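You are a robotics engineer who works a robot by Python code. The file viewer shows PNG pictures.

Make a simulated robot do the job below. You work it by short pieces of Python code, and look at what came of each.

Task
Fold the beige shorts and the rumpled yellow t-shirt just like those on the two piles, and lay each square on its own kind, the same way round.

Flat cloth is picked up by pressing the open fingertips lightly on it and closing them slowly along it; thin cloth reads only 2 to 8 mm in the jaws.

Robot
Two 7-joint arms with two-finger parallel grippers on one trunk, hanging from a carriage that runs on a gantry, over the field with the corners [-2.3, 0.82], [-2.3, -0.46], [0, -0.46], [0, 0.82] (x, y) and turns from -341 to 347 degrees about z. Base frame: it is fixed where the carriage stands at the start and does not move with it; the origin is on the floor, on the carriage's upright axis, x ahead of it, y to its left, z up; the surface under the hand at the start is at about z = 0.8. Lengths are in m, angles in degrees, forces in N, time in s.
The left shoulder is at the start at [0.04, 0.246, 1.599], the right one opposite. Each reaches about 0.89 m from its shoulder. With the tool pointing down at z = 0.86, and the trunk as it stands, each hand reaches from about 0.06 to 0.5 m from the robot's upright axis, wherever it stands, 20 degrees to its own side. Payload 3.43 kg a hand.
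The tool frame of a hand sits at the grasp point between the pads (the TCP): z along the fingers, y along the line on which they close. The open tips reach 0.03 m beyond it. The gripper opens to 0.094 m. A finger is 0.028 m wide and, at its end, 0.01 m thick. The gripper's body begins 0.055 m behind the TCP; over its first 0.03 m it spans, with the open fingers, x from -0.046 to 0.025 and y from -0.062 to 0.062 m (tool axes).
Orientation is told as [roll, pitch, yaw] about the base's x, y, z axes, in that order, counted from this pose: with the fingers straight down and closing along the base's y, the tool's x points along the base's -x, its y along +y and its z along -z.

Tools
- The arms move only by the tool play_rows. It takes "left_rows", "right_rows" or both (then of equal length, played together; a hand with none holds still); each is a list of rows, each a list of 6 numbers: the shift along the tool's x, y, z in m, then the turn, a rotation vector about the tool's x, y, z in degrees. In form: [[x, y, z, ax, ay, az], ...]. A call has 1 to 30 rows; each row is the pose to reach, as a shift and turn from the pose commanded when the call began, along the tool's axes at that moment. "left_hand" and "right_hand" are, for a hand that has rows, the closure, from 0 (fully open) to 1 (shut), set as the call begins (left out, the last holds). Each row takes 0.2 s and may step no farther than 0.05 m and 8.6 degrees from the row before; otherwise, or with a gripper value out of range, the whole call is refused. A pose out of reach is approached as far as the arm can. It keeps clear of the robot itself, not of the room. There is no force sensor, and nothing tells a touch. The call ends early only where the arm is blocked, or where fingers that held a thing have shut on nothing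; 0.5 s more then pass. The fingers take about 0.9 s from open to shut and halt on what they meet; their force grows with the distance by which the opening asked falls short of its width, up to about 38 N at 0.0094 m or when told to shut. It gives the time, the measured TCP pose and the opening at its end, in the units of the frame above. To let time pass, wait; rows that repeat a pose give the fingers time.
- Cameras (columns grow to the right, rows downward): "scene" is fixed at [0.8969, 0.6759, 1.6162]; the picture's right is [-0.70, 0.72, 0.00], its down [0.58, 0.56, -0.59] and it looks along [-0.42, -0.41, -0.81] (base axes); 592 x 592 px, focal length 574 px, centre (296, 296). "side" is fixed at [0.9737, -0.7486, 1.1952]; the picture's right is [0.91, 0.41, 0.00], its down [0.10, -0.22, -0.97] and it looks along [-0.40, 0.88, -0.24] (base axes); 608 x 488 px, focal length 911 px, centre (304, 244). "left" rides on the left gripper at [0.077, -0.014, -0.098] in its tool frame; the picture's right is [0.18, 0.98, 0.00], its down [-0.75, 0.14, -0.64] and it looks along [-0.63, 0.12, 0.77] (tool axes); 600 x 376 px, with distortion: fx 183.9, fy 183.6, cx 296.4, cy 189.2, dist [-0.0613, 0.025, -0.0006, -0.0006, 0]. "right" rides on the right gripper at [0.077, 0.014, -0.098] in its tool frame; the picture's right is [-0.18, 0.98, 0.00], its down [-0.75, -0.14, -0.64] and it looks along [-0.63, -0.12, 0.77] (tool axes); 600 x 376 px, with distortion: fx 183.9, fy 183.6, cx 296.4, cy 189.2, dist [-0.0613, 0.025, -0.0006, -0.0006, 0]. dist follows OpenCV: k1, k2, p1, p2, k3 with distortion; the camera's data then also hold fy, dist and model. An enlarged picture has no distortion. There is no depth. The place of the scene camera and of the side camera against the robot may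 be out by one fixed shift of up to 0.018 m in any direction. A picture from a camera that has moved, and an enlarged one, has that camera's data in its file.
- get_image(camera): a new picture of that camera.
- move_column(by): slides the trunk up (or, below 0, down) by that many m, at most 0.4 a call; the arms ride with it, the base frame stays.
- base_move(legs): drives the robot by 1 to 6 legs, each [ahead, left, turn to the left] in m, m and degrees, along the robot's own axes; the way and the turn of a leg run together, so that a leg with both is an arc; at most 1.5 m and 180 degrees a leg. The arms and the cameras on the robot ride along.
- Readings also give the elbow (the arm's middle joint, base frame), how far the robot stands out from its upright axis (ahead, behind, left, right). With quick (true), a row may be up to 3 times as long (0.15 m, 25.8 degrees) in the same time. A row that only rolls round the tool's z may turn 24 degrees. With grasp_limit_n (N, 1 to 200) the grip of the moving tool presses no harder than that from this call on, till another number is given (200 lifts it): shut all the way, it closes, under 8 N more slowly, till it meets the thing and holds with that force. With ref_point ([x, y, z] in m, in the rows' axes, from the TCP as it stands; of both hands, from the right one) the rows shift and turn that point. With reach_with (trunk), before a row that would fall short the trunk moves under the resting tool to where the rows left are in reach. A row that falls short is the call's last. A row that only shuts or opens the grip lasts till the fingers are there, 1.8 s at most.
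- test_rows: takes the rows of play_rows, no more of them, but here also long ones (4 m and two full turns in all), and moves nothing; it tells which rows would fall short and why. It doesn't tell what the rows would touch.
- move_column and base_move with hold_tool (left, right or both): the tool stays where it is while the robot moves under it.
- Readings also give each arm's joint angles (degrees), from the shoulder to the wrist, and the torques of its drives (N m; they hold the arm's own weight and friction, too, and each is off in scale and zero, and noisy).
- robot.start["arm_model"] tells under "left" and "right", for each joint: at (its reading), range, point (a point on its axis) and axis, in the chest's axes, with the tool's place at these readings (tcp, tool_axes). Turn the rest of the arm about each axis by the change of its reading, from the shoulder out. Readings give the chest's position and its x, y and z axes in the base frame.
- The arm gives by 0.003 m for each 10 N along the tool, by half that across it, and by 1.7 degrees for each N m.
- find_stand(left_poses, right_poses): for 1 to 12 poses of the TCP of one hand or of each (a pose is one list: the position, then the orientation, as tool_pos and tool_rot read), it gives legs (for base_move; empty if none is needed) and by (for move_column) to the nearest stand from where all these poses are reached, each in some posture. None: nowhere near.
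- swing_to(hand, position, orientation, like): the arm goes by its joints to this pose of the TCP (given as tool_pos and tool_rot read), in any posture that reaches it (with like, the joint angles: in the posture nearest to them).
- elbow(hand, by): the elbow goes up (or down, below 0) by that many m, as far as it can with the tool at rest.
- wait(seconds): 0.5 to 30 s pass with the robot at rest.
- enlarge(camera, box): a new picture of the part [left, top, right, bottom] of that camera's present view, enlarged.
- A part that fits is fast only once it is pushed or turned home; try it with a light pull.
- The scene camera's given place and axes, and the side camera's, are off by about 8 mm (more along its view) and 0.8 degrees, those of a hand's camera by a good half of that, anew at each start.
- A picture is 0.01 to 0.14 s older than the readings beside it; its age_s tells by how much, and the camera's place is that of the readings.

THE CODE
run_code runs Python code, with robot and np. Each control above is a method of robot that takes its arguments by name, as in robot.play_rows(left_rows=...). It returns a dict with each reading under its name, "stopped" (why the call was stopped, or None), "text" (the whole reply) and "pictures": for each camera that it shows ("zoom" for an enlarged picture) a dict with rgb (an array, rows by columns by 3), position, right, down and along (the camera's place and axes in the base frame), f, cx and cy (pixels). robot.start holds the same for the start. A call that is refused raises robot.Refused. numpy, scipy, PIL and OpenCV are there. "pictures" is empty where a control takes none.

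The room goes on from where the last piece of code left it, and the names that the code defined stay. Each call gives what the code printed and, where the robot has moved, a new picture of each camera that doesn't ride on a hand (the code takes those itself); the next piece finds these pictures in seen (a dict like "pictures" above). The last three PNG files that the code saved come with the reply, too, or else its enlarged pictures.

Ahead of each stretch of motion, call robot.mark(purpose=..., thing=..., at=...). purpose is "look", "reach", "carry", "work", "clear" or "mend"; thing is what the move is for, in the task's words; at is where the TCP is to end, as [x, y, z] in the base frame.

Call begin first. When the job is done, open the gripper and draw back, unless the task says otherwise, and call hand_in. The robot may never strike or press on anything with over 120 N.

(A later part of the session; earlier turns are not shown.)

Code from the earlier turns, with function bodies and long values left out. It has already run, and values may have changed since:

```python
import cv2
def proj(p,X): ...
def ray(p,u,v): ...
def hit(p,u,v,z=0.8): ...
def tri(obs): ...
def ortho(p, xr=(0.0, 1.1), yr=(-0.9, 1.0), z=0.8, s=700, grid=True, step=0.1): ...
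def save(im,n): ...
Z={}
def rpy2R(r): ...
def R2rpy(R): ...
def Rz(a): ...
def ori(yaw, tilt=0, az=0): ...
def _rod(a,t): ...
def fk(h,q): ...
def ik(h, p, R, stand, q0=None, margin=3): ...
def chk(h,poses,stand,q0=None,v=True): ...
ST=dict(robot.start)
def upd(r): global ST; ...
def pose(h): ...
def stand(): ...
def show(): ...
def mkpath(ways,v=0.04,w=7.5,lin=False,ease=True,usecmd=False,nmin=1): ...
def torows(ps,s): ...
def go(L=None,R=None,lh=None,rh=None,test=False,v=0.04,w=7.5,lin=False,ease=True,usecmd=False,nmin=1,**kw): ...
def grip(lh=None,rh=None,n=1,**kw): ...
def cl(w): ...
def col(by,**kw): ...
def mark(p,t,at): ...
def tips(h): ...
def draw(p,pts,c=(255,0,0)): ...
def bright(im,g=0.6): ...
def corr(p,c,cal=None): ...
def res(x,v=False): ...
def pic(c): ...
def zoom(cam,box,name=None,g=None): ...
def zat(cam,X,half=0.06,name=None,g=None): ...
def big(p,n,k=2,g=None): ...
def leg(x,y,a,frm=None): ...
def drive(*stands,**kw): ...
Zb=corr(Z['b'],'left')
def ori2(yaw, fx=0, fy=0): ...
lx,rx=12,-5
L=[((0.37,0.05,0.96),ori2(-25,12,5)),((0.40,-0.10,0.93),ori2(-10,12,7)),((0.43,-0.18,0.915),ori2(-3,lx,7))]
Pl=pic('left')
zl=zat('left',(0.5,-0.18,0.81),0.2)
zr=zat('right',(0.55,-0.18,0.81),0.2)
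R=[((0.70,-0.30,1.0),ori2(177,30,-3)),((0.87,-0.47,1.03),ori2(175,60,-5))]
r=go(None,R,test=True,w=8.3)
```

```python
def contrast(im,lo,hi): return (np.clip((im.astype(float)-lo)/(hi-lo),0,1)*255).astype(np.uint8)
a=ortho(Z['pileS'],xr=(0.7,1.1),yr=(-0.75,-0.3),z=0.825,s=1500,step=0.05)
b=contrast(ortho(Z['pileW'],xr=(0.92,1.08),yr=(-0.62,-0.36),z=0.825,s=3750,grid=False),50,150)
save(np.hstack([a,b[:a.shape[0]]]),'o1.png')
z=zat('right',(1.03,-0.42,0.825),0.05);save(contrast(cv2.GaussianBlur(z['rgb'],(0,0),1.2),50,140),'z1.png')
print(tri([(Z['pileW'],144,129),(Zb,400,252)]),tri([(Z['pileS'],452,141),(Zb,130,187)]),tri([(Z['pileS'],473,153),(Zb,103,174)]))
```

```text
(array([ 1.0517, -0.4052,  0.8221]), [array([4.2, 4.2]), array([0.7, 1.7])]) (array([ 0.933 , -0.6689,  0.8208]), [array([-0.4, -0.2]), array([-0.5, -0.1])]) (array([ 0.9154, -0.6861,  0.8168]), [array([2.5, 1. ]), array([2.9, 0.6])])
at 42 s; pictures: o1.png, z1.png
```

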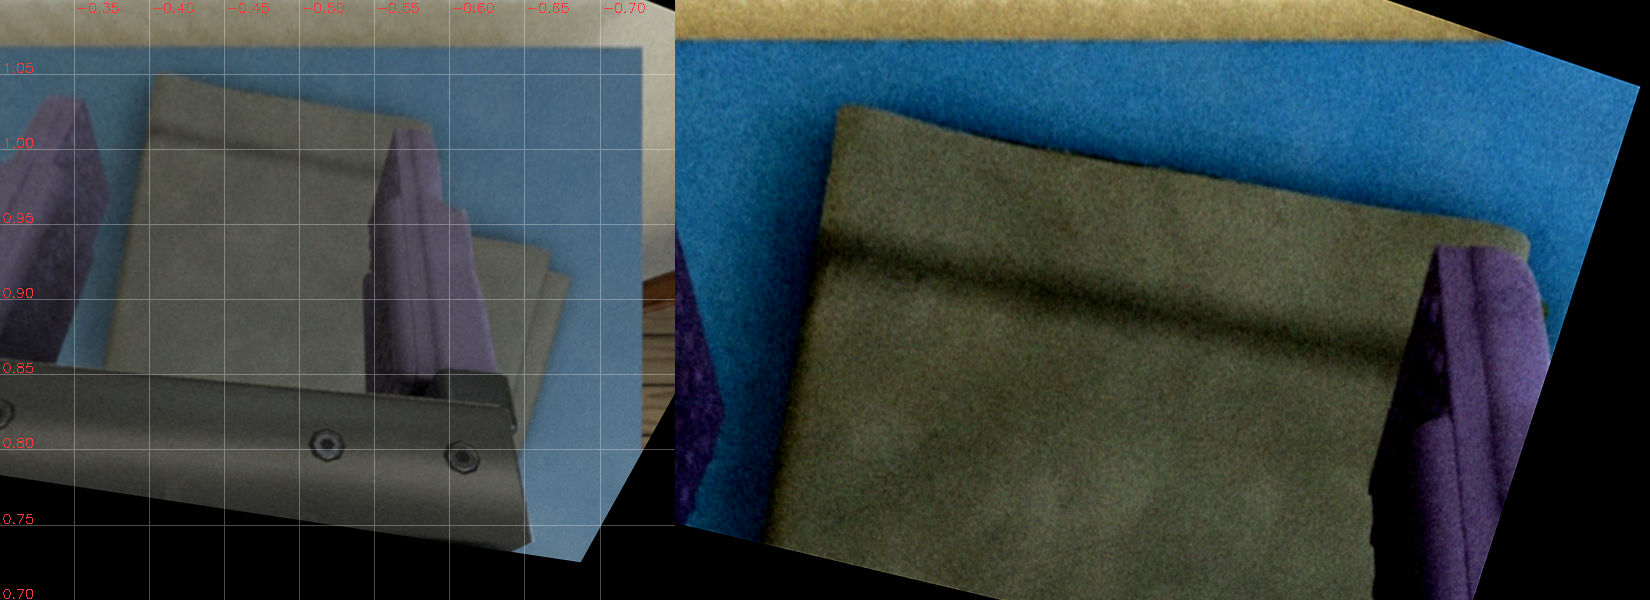

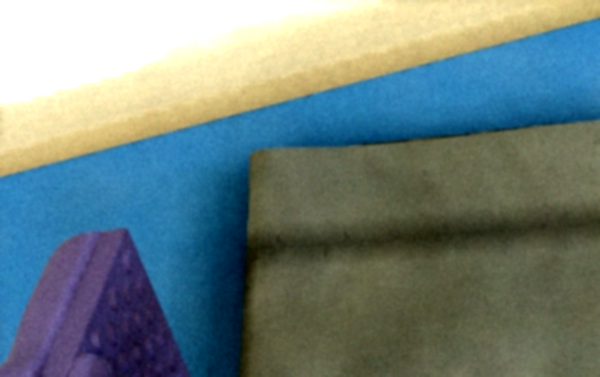

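```python
mark('mend','beige shorts',(0.585,-0.16,0.84))
drive((-0.003,-0.08,0));show()
L=[((0.45,0.0,0.95),ori(-45,5)),((0.46,0.10,0.96),ori(-90,5))]
R=[((0.63,-0.40,0.97),ori(115,25,-10)),((0.585,-0.16,0.90),ori(90))]
r=go(L,R,test=True,w=8.3)
```

```text
stand (-0.0021, -0.081, -0.2, 1.3339)
left [ 0.4842 -0.1417  0.9149] [  8.  -11.6 -38.8] w 0.0755 q [ 22  -7 -49  85  29 -95 -18] elb [0.187, 0.102, 1.033]
right [ 0.6782 -0.6306  1.0286] [ -0.6  60.1 139.4] w 0.0755 q [ 47  56 -55  76 -13 -54 -85] elb [0.206, -0.592, 1.201]
stand (-0.0021, -0.081, -0.2, 1.3339) t 44.5
14 rows; left hand would fall short: row 3, 4, 5, 6, 7, 8, 9, 10, 11, 12, 13, 14 (row 3: the arm would meet the robot's body; short by 0.008 m and 1.0 degrees; another posture of the arm reaches the last pose; with reach_with the robot looks for a place from which the rows are in reach)
at 44 s; pictures: scene, side
```

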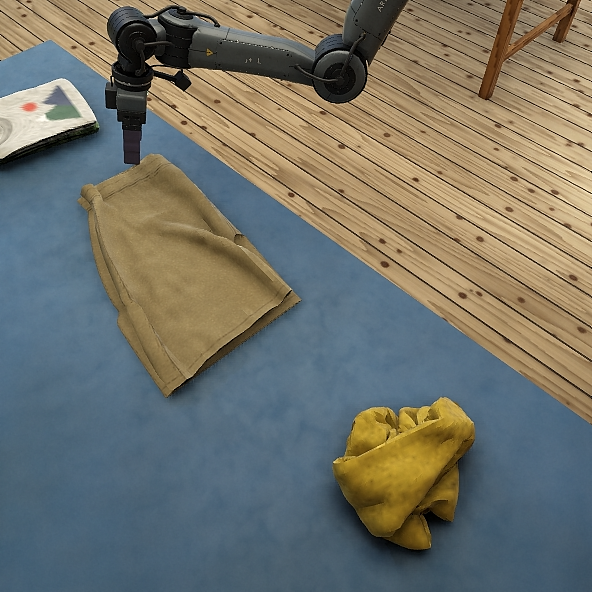

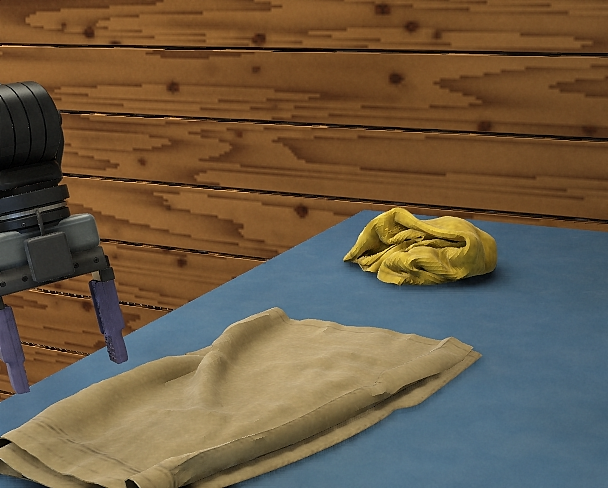

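```python
L=[((0.52,-0.02,0.93),ori(-60,18,-10)),((0.55,0.10,0.93),ori(-90,8))]
R=[((0.63,-0.40,0.97),ori(115,25,-10)),((0.587,-0.16,0.89),ori(88))]
r=go(L,R,test=True,w=8.3)
if 'every row' in r['text']:
    go(L,R,lh=cl(0.045),rh=cl(0.04),w=8.3);show()
    zr=zat('right',(0.59,-0.17,0.815),0.07,'z1.png',0.8)
    save(ortho(zr,xr=(0.52,0.66),yr=(-0.24,-0.1),z=0.82,s=4000,step=0.02),'o1.png')
    zoom('side',[80,400,220,488],'z2.png',0.8)
```

```text
14 rows; every row is in reach
left [0.5502 0.0998 0.9301] [  8.   0. -90.] w 0.0455 q [  19   -2   -7   92   -4 -102  -79] elb [0.178, 0.149, 1.023]
right [ 0.5869 -0.1613  0.8907] [ 0.1  0.1 87.8] w 0.0403 q [ 37  -9  -4  56 -50 -96 -29] elb [0.266, -0.272, 1.086]
stand (-0.002, -0.0806, -0.3, 1.3339) t 48.4
at 48 s; pictures: scene, side, z1.png, o1.png, z2.png
```

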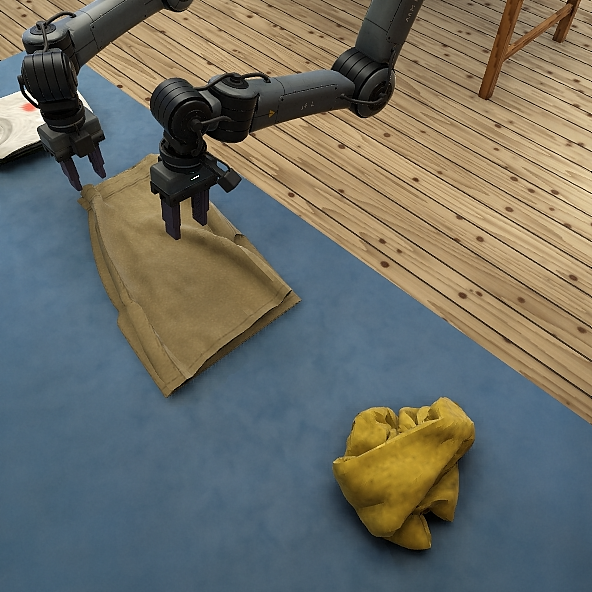

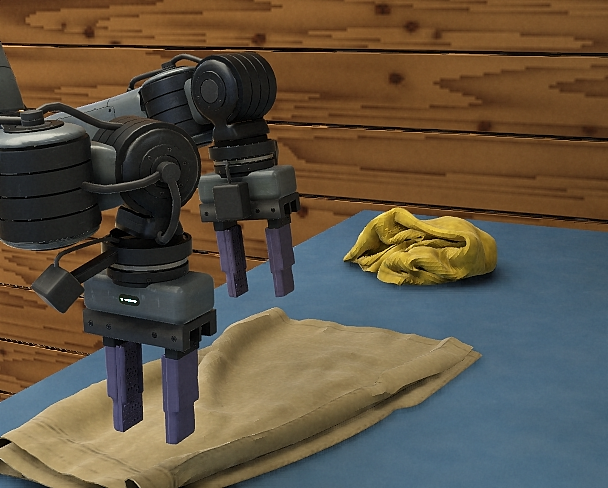

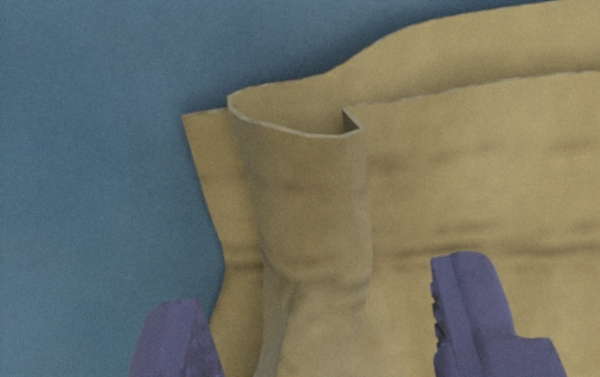

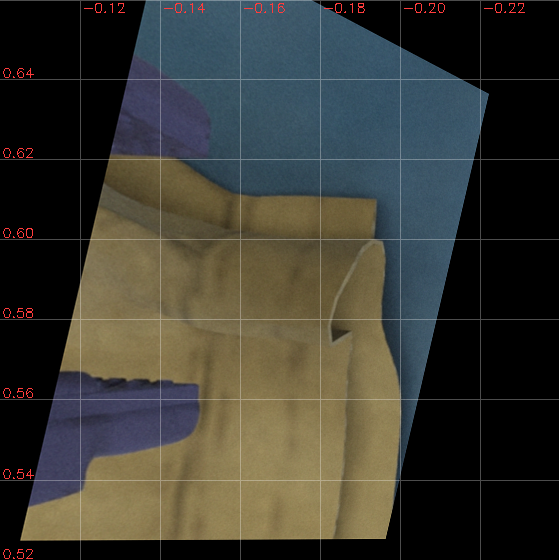

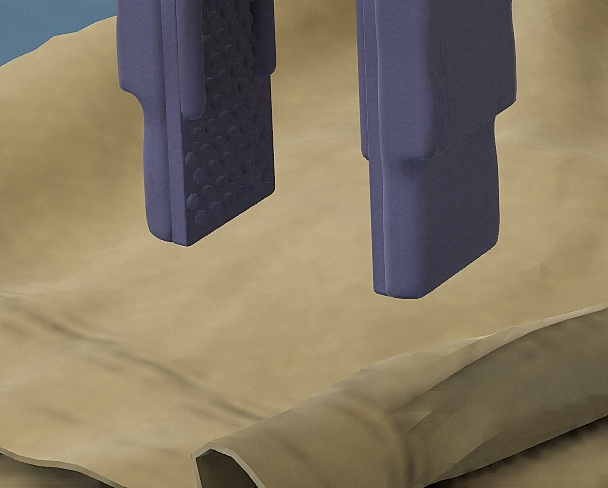

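```python
go(None,[((0.585,-0.167,0.843),ori(88))],v=0.02)
grip(None,1);
R=[((0.56,-0.168,0.885),ori(88)),((0.44,-0.175,0.98),ori(92,12)),((0.35,-0.20,0.965),ori(100,15))]
r=go(None,R,test=True)
if 'every row' in r['text'] and ST['right_width']>0.002:
    go(None,R,v=0.03);show()
    save(ortho(pic('scene'),xr=(0.3,0.9),yr=(-0.35,0.45),z=0.808,s=1300,step=0.05),'o1.png')
    zat('scene',(0.58,-0.16,0.81),0.1,'z1.png',0.8)
```

```text
widths 0.0455 0.0037
9 rows; every row is in reach
left [0.5502 0.0998 0.9298] [  8.   0. -90.] w 0.0455 q [  19   -2   -7   92   -4 -102  -79] elb [0.178, 0.149, 1.023]
right [ 0.3502 -0.2006  0.9653] [-14.8   2.5  99.7] w 0.0037 q [  91   27 -115  129  -72  -29   89] elb [0.353, -0.459, 1.327]
stand (-0.002, -0.0806, -0.3, 1.3334) t 60.1
at 61 s; pictures: scene, side, o1.png, z1.png
```

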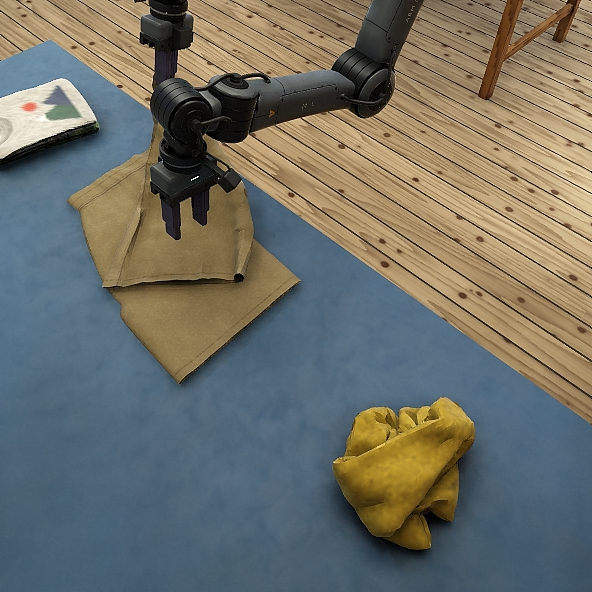

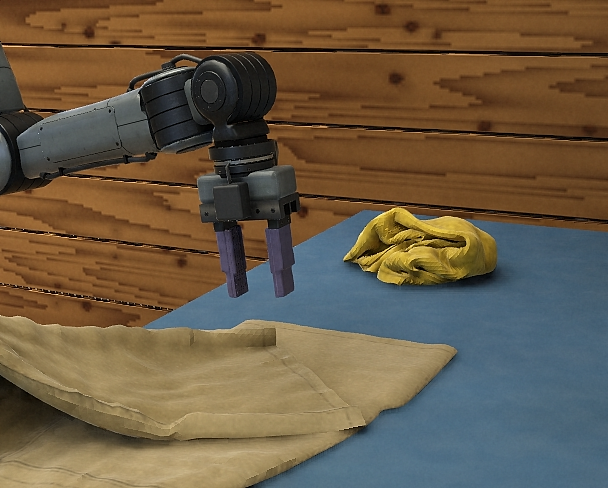

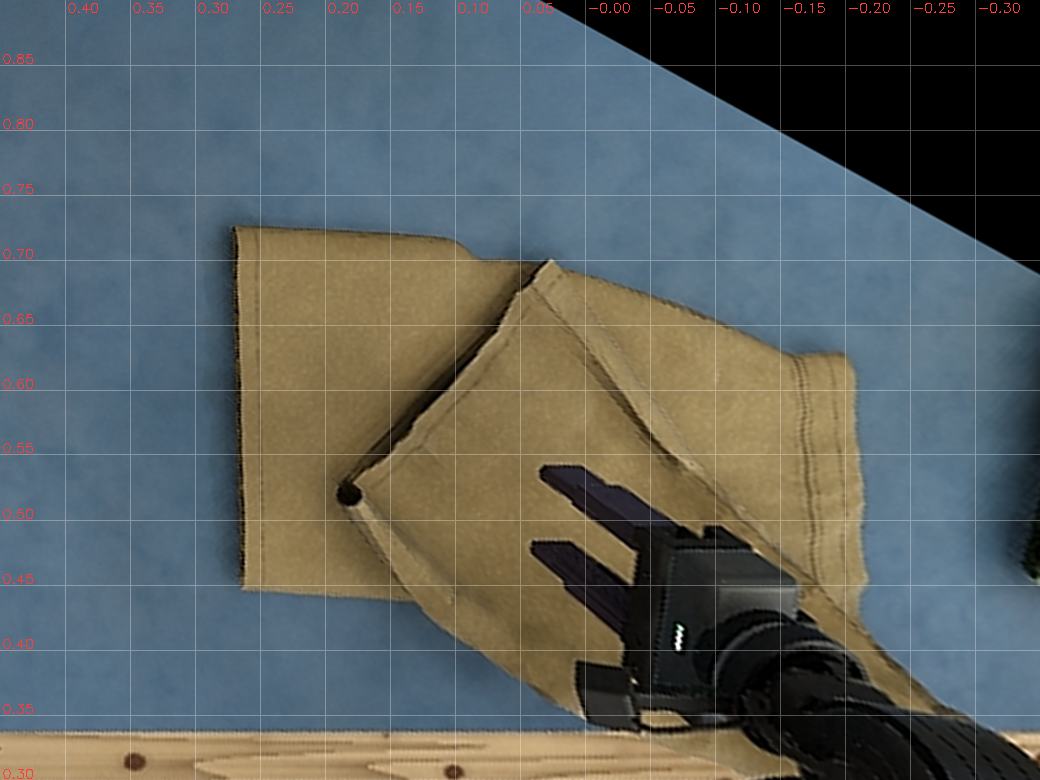

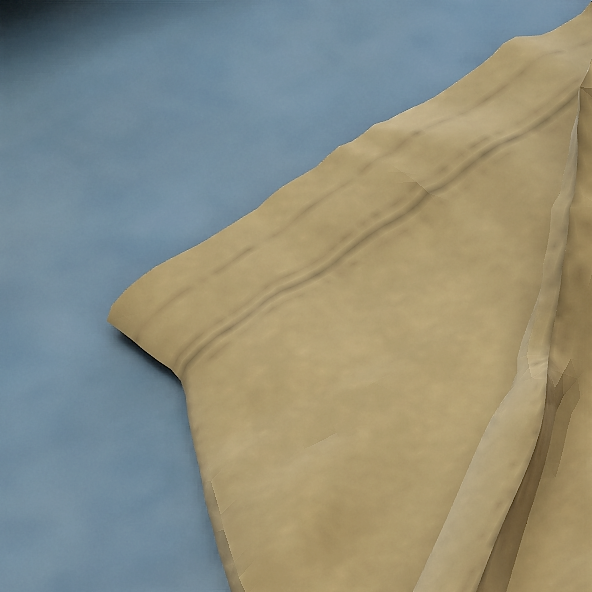

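```python
drive((-0.006,-0.09,-18),hold_tool='right');show()
L=[((0.612,-0.15,0.90),ori(-87)),((0.614,-0.182,0.865),ori(-87)),((0.614,-0.182,0.8335),ori(-87))]
r=go(L,None,test=True)
if 'every row' in r['text']:
    go(L,None,lh=cl(0.04),v=0.03);show()
    zat('left',(0.614,-0.182,0.81),0.06,'z1.png',0.8);zat('scene',(0.61,-0.18,0.81),0.06,'z2.png',0.8)
```

```text
stand (-0.0096, -0.092, -17.9, 1.3345)
left [ 0.5748 -0.0865  0.9296] [   8.     0.  -107.8] w 0.0455 q [  18   -2   -7   91   -4 -102  -79] elb [0.235, 0.074, 1.023]
right [ 0.3502 -0.2007  0.9653] [-14.7   2.4  99.4] w 0.0037 q [  90   10 -111  114  -69  -23   75] elb [0.271, -0.469, 1.323]
stand (-0.0096, -0.092, -17.9, 1.3345) t 63.8
6 rows; every row is in reach
left [ 0.6142 -0.1827  0.8339] [  0.1   0.  -87. ] w 0.0403 q [ 38  -9 -11  45   5 -84 -60] elb [0.31, 0.002, 1.0921]
right [ 0.3503 -0.2011  0.9655] [-14.7   2.4  99.4] w 0.0037 q [  90   10 -111  114  -69  -23   75] elb [0.271, -0.469, 1.323]
stand (-0.0096, -0.092, -17.9, 1.3345) t 65.8
at 66 s; pictures: scene, side, z1.png, z2.png
```

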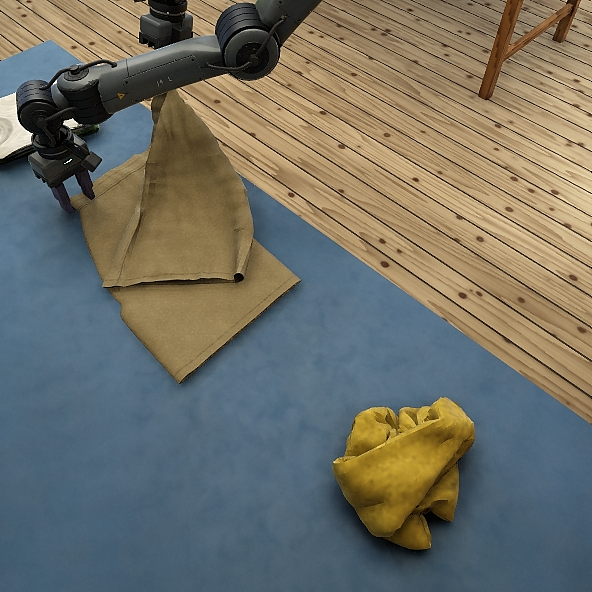

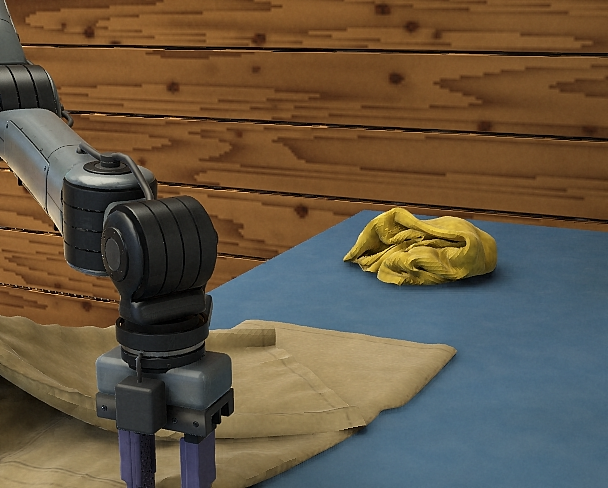

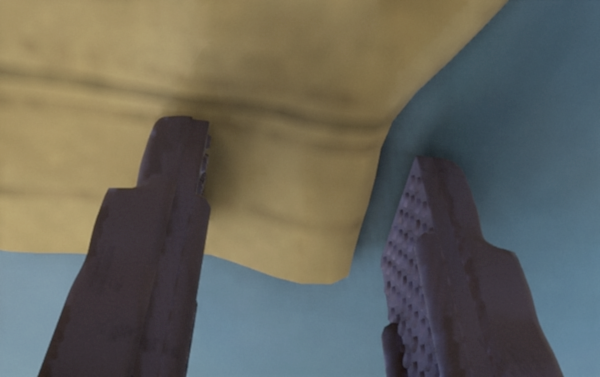

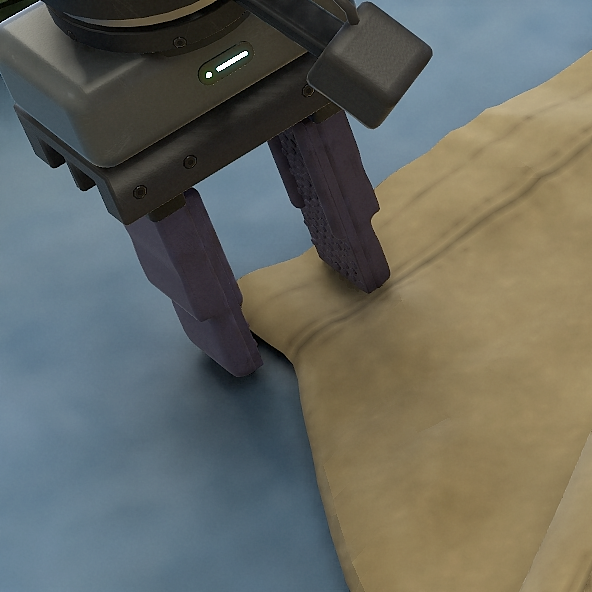

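```python
grip(1,None)
L=[((0.605,-0.15,0.90),ori(-80,8,-10)),((0.60,-0.03,1.03),ori(-45,35,-15)),((0.60,0.0,1.15),ori(-18,65,-18))]
R=[((0.35,-0.23,0.99),ori(105,20,0)),((0.41,-0.30,1.06),ori(135,42,-10)),((0.495,-0.33,1.15),ori(162,65,-18))]
r=go(L,R,test=True)
if 'every row' in r['text'] and ST['left_width']>0.002:
    mark('mend','beige shorts',(0.6,0.0,1.35))
    go(L,R,v=0.035);show()
    col(0.2);show()
```

```text
widths 0.0081 0.0037
15 rows; every row is in reach
left [0.6005 0.0006 1.149 ] [ -0.5 -64.7 -17.6] w 0.003 q [  6  -4  13 130 -27 -70  16] elb [0.169, 0.0971, 1.001]
right [ 0.4955 -0.3295  1.1502] [  0.2  65.  162.2] w 0.0037 q [ 117   10 -126  118  -72  -52   22] elb [0.243, -0.463, 1.472]
stand (-0.0096, -0.0921, -17.9, 1.3346) t 71.1
left [0.6007 0.0001 1.3483] [ -0.4 -64.6 -17.8] w 0.003 q [  6  -3  12 130 -27 -69  17] elb [0.17, 0.103, 1.202]
right [ 0.4944 -0.3295  1.3491] [  0.   64.9 162. ] w 0.0037 q [ 117   10 -126  118  -72  -52   23] elb [0.243, -0.462, 1.672]
stand (-0.0096, -0.0921, -17.9, 1.5352) t 74.1
at 74 s; pictures: scene, side
```

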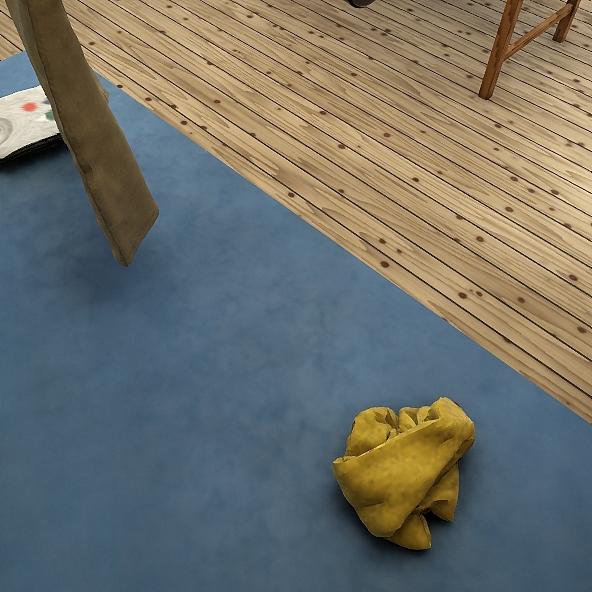

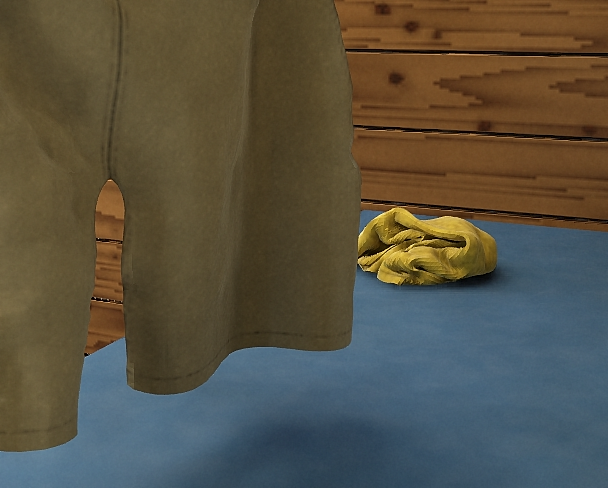

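```python
drive((-0.02,0.02,-9),(-0.003,0.13,0));show()
Pl=pic('left');Pr=pic('right');big(Pl,'l.png',g=0.8);big(Pr,'r.png',g=0.8)
```

```text
stand (-0.0012, 0.132, 0.3, 1.5352)
left [0.5458 0.404  1.3485] [ -0.3 -64.8   0.6] w 0.003 q [  6  -1  11 130 -25 -69  17] elb [0.101, 0.375, 1.201]
right [0.5482 0.058  1.3497] [   0.    64.9 -179.9] w 0.0037 q [ 117   10 -126  118  -72  -52   23] elb [0.35, -0.147, 1.672]
stand (-0.0012, 0.132, 0.3, 1.5352) t 78.8
at 79 s; pictures: scene, side, l.png, r.png
```

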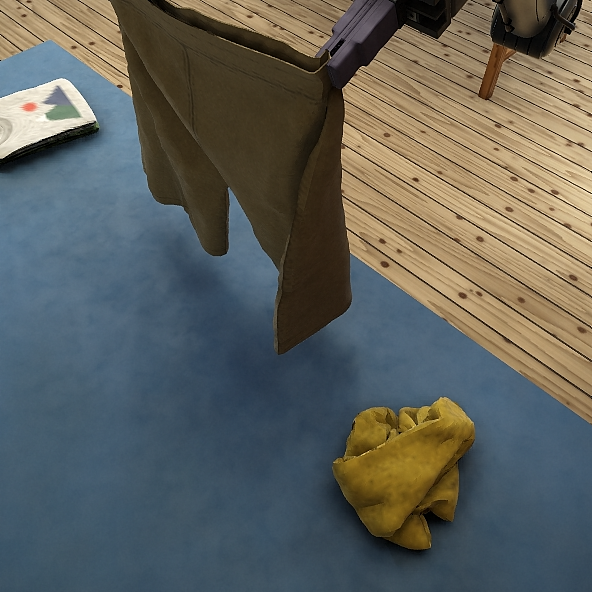

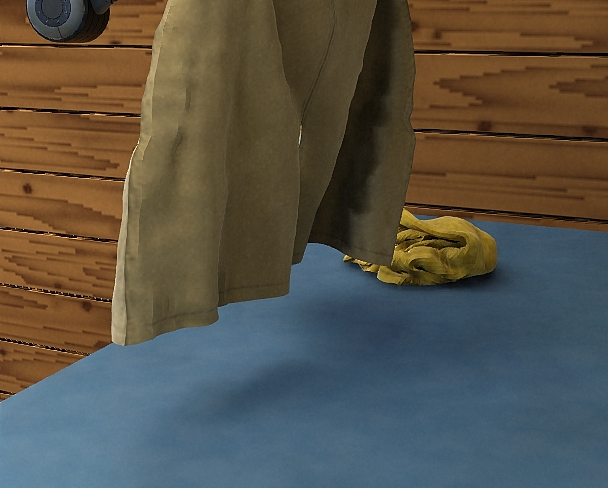

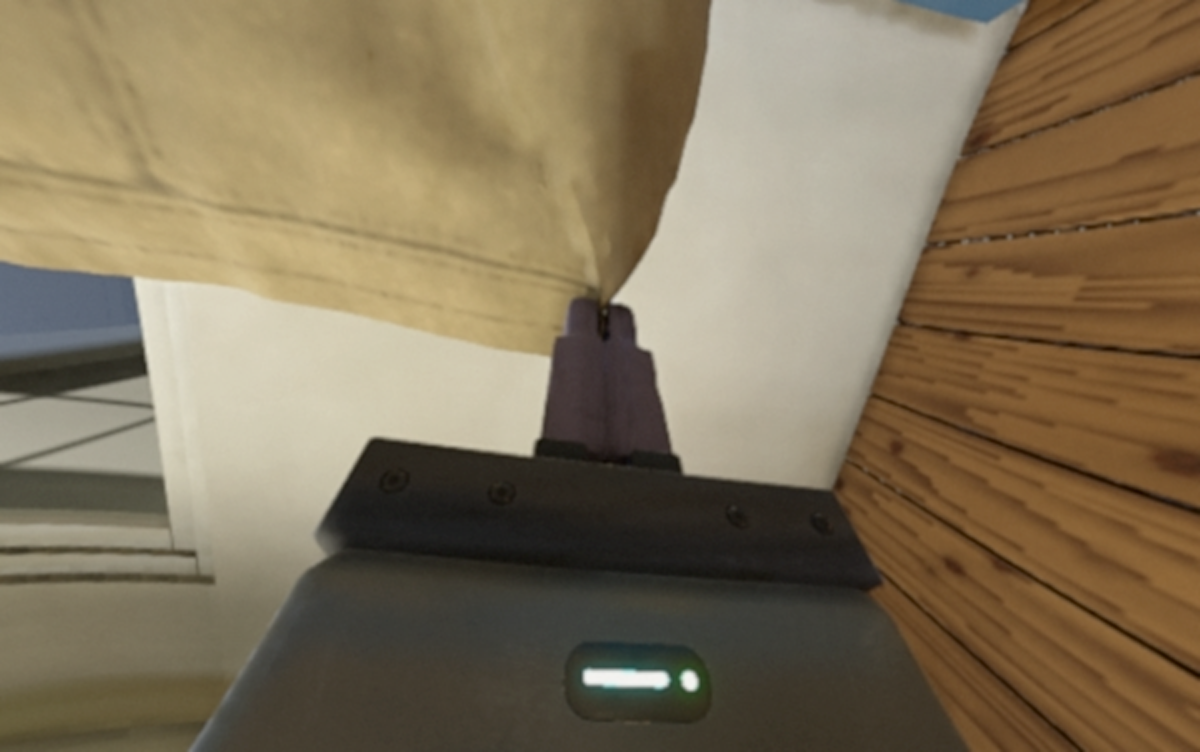

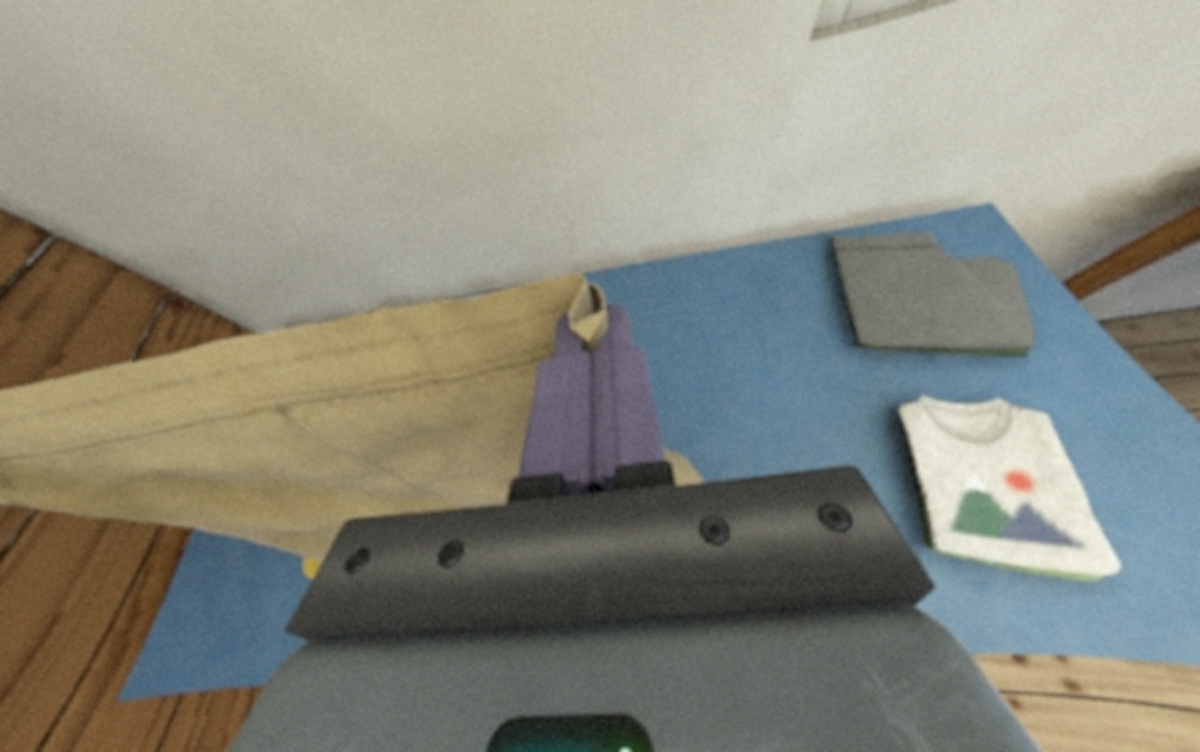

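```python
Z['pileT']=zat('right',(0.55,-0.47,0.83),0.25,'z1.png');Z['pileS2']=zat('right',(0.9,-0.52,0.83),0.28)
save(np.hstack([ortho(Z['pileT'],xr=(0.35,0.75),yr=(-0.7,-0.25),z=0.833,s=1500,step=0.05),ortho(Z['pileS2'],xr=(0.7,1.1),yr=(-0.75,-0.3),z=0.823,s=1500,step=0.05)]),'o1.png')
yc=0.12;hw=0.176
W=[(0.72,1.35,68),(0.85,1.335,70),(0.79,1.25,70),(0.60,1.07,65),(0.42,0.92,60),(0.31,0.875,58)]
L=[((x,yc+hw+(0.03 if i==0 else 0),z),ori(0,t)) for i,(x,z,t) in enumerate(W)]
R=[((x,yc-hw+(0.03 if i==0 else 0),z),ori(180,t)) for i,(x,z,t) in enumerate(W)]
r=go(L,R,test=True)
```

```text
28 rows; every row is in reach
at 82 s; pictures: scene, side, z1.png, o1.png
```

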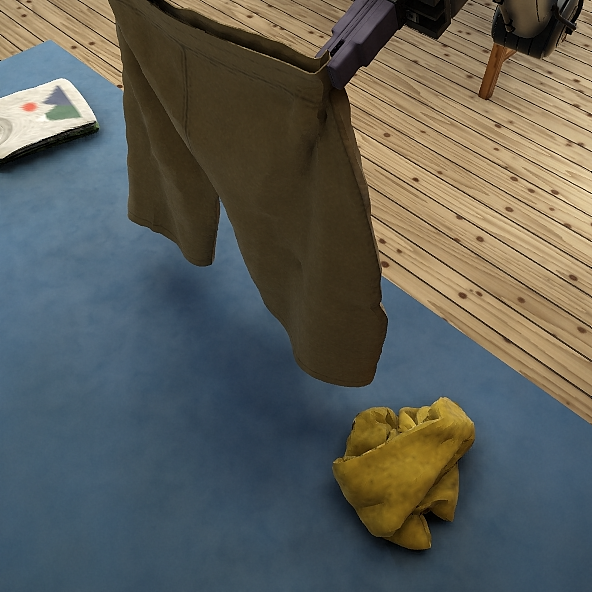

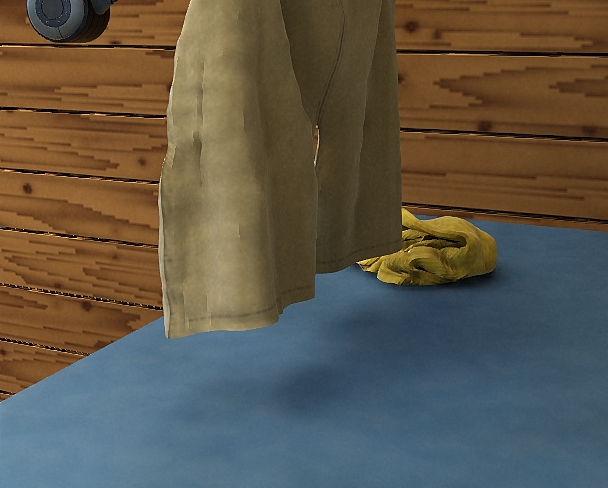

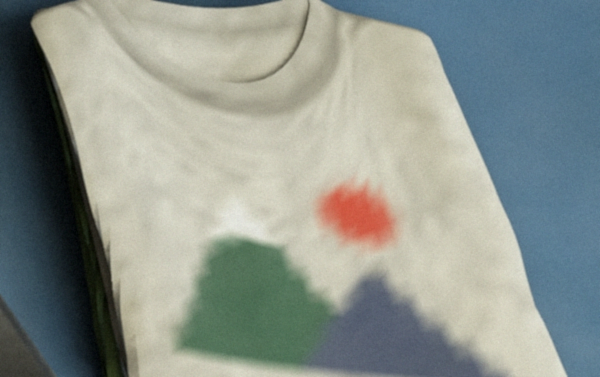

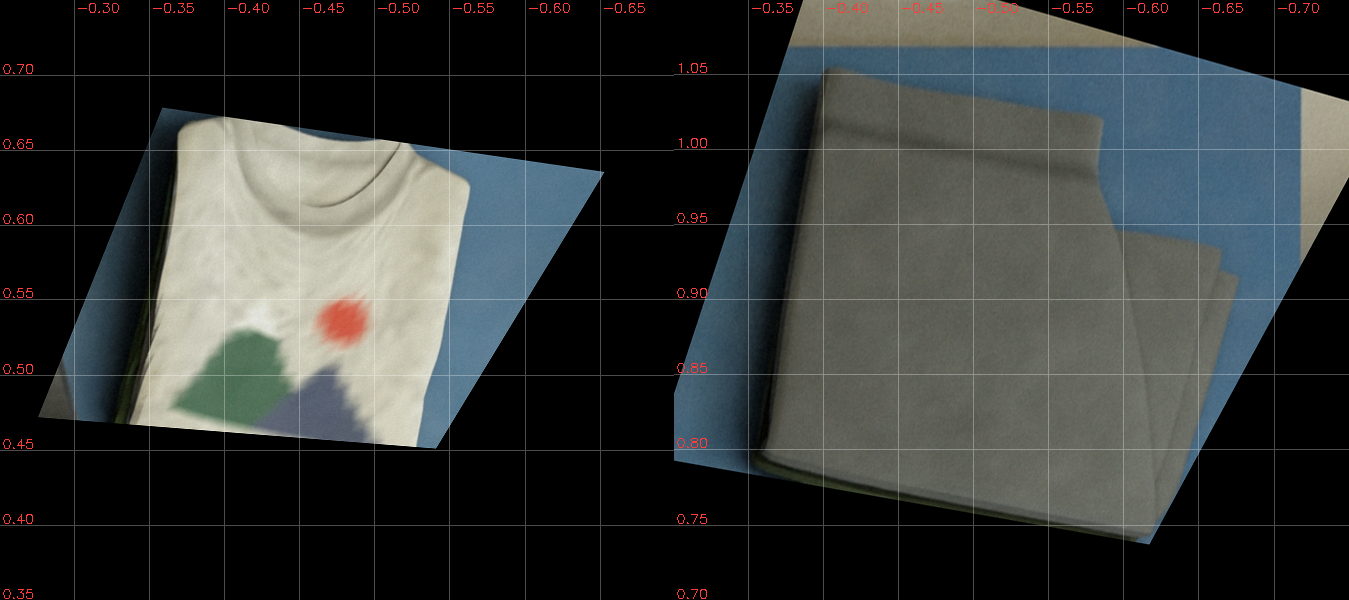

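```python
Z['pileT']=zoom('right',[420,180,590,305],'z1.png')
go(L,R,v=0.04);show()
save(ortho(pic('scene'),xr=(0.2,0.95),yr=(-0.35,0.6),z=0.805,s=1200,step=0.05),'o1.png')
```

```text
left [0.3106 0.2959 0.8748] [ -0.3 -58.4   0.1] w 0.003 q [-23  12 -35  77  32   3  19] elb [-0.071, 0.427, 1.217]
right [ 0.3099 -0.0555  0.8752] [ -0.1  57.9 179.9] w 0.0041 q [  20   26 -121   69   71  -42 -112] elb [0.136, -0.242, 1.234]
stand (-0.0011, 0.1323, 0.3, 1.5354) t 91.2
at 91 s; pictures: scene, side, z1.png, o1.png
```

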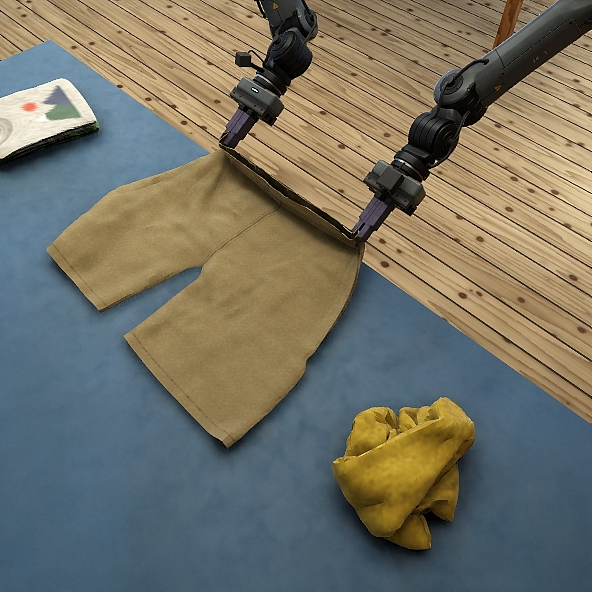

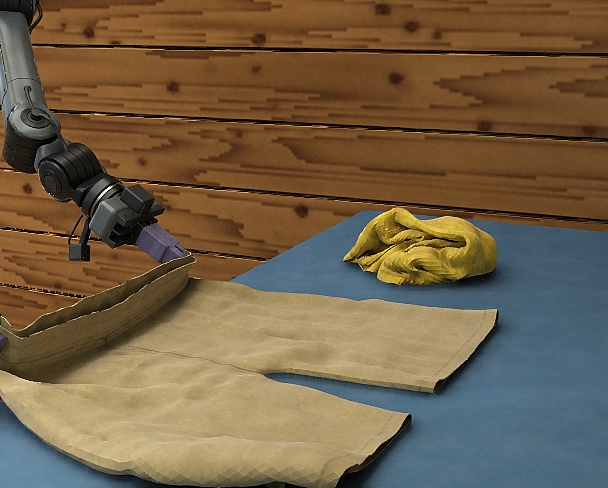

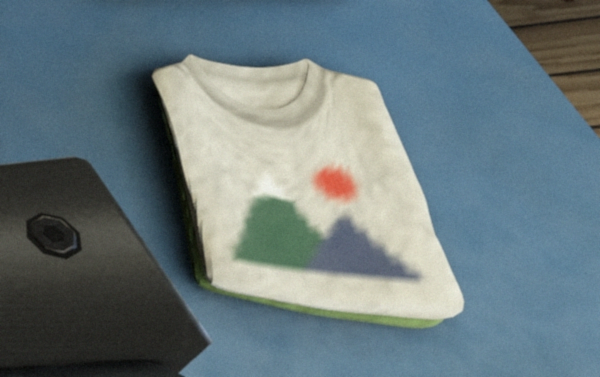

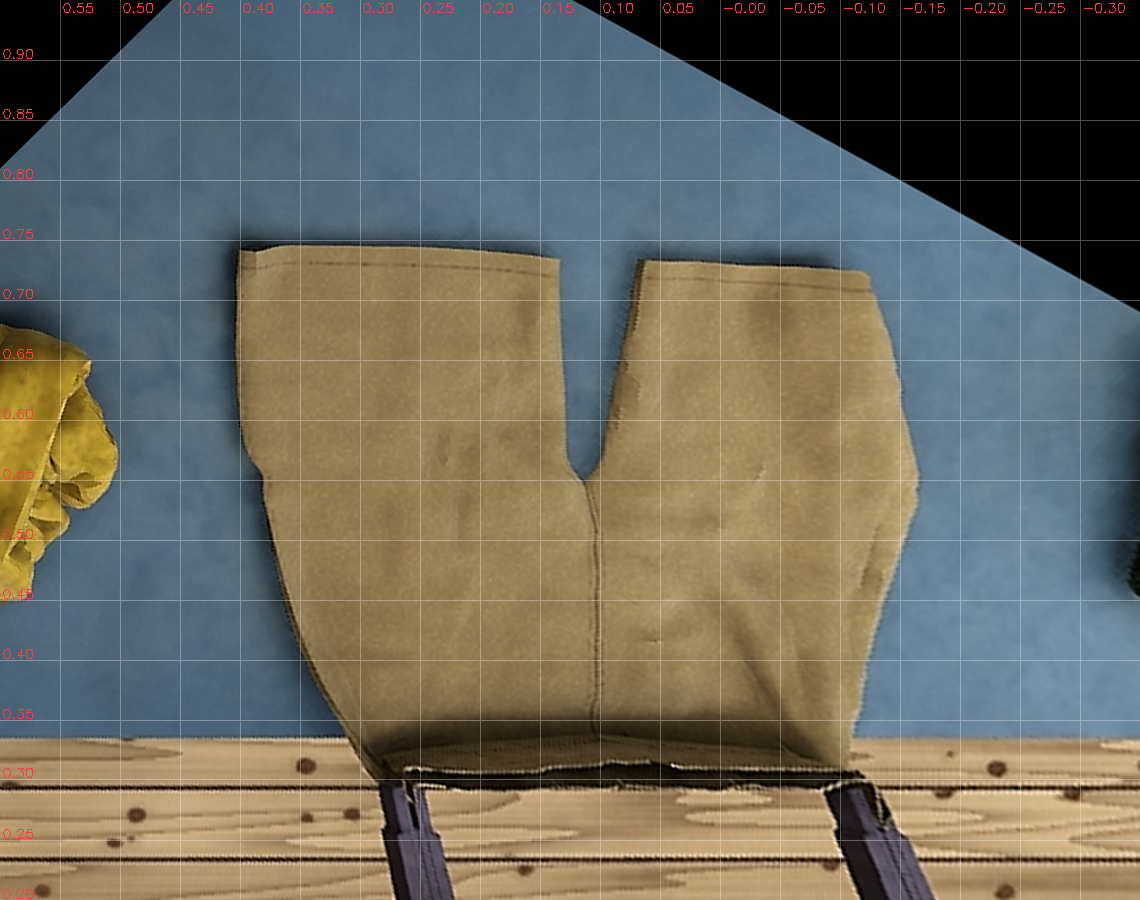

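```python
zat('side',(0.70,-0.07,0.81),0.12,'z1.png',0.8);zat('scene',(0.65,-0.05,0.81),0.16,'z2.png',0.8)
zat('side',(0.52,-0.13,0.81),0.14,'z3.png',0.8)
```

```text
at 92 s; pictures: z1.png, z2.png, z3.png
```

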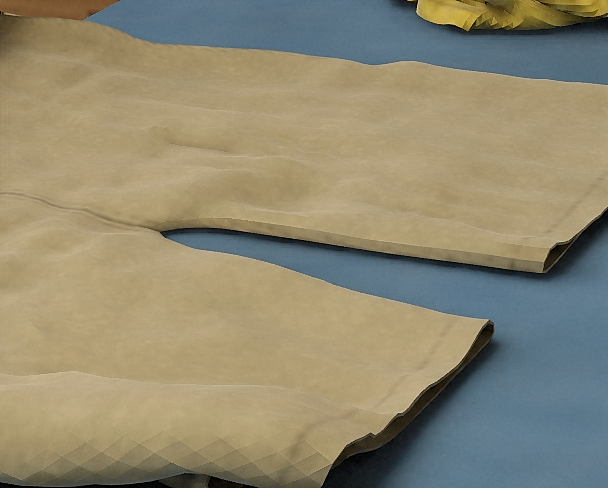

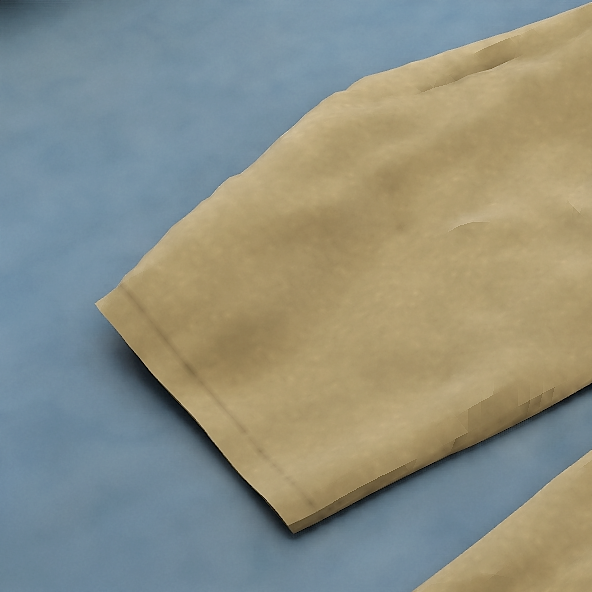

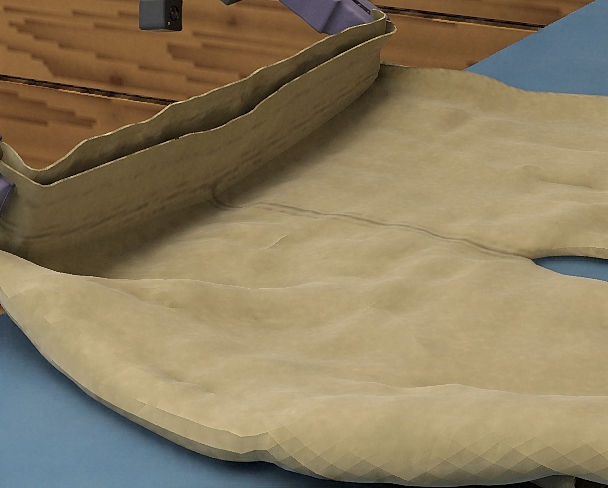

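```python
L=[((0.275,0.305,0.84),ori(-15,62,-15))];R=[((0.275,-0.063,0.84),ori(190,62,10))]
r=go(L,R,test=True)
if 'every row' in r['text']:
    go(L,R,v=0.02)
    go(None,[((0.255,-0.07,0.852),ori(190,62,10))],rh=cl(0.04),nmin=3)
    go(None,[((0.25,-0.10,0.92),ori(185,50,5)),((0.45,-0.12,1.13),ori(165,15,0))]);show()
    save(ortho(pic('scene'),xr=(0.2,0.95),yr=(-0.35,0.6),z=0.805,s=1200,step=0.05),'o1.png')
```

```text
4 rows; every row is in reach
left [0.2743 0.3055 0.8403] [ -0.3 -61.6 -14.4] w 0.003 q [-22  18 -38  68  25  17  21] elb [-0.061, 0.461, 1.221]
right [ 0.449  -0.119   1.1309] [ -4.1  14.4 164.6] w 0.0403 q [ 57  53 -75 111 -75 -34 -25] elb [0.238, -0.367, 1.418]
stand (-0.0011, 0.1323, 0.3, 1.5356) t 96.8
at 97 s; pictures: scene, side, o1.png
```

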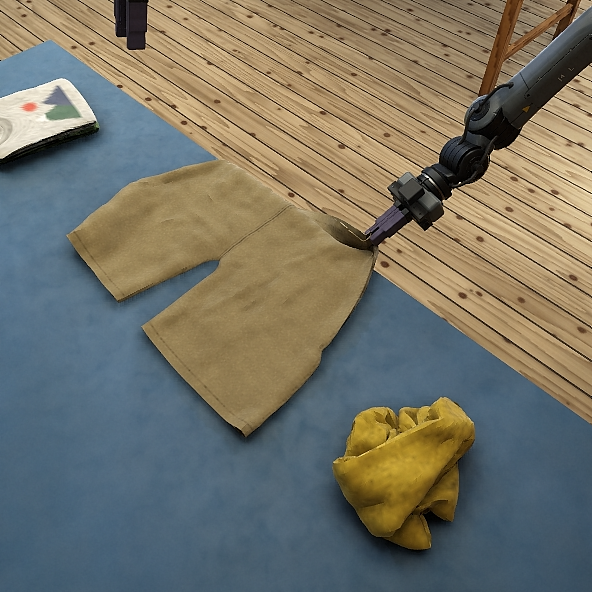

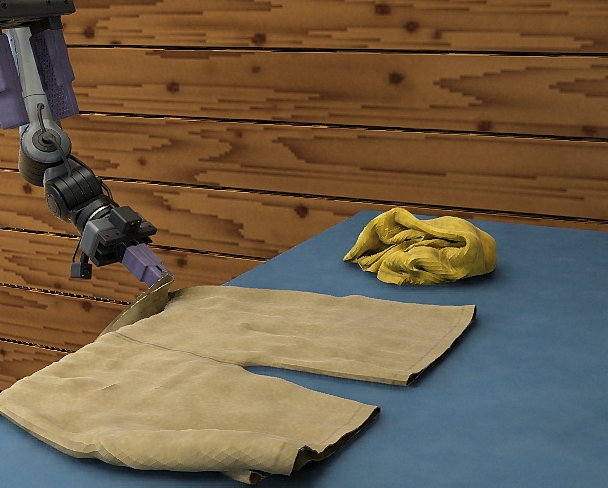

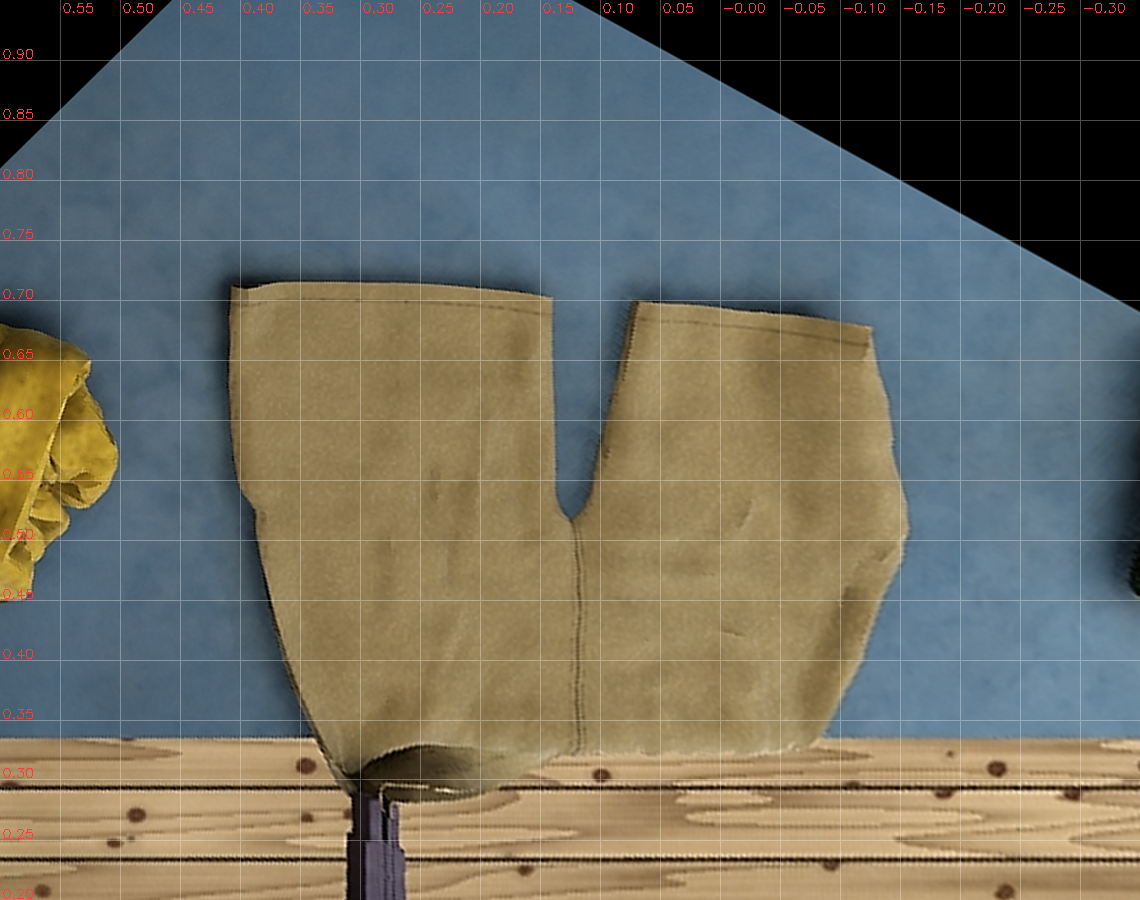

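```python
col(-0.19,hold_tool='left');show()
drive((-0.005,0.10,30),hold_tool='left');show()
R=[((0.66,-0.105,0.92),ori(165,0))]
r=go(None,R,test=True)
if 'every row' in r['text']:
    go(None,R,rh=cl(0.05));show()
    zr=zat('right',(0.66,-0.10,0.81),0.14,'z1.png',0.8)
    zat('side',(0.62,-0.12,0.81),0.10,'z2.png',0.8)
    save(ortho(pic('scene'),xr=(0.2,0.95),yr=(-0.35,0.6),z=0.805,s=1200,step=0.05),'o1.png')
```

```text
left [0.2744 0.3047 0.841 ] [ -0.2 -61.7 -14.5] w 0.003 q [-38  35 -37 116  30  -8  13] elb [-0.118, 0.555, 1.101]
right [ 0.4496 -0.1188  0.941 ] [ -4.1  14.5 164.6] w 0.0403 q [ 57  53 -75 111 -75 -34 -25] elb [0.238, -0.367, 1.228]
stand (-0.0011, 0.1323, 0.3, 1.3447) t 100.5
stand (-0.0031, 0.0971, 29.6, 1.3449)
left [0.2764 0.3044 0.8401] [  0.2 -61.5 -15.5] w 0.003 q [-13  33 -44 108   0 -14  14] elb [-0.211, 0.452, 1.05]
right [0.5102 0.1026 0.9406] [  -4.1   14.6 -165.9] w 0.0403 q [ 57  53 -75 111 -75 -34 -25] elb [0.448, -0.218, 1.228]
stand (-0.0031, 0.0971, 29.6, 1.3449) t 105.2
8 rows; every row is in reach
left [0.2763 0.3043 0.8401] [  0.3 -61.5 -15.5] w 0.003 q [-13  33 -44 108   0 -14  14] elb [-0.211, 0.452, 1.05]
right [ 0.6596 -0.1053  0.9198] [  0.1  -0.2 164.9] w 0.0503 q [ 58  62 -70  72 -77 -11 -39] elb [0.435, -0.264, 1.256]
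stand (-0.0031, 0.0971, 29.6, 1.3449) t 107.4
at 108 s; pictures: scene, side, z1.png, z2.png, o1.png
```

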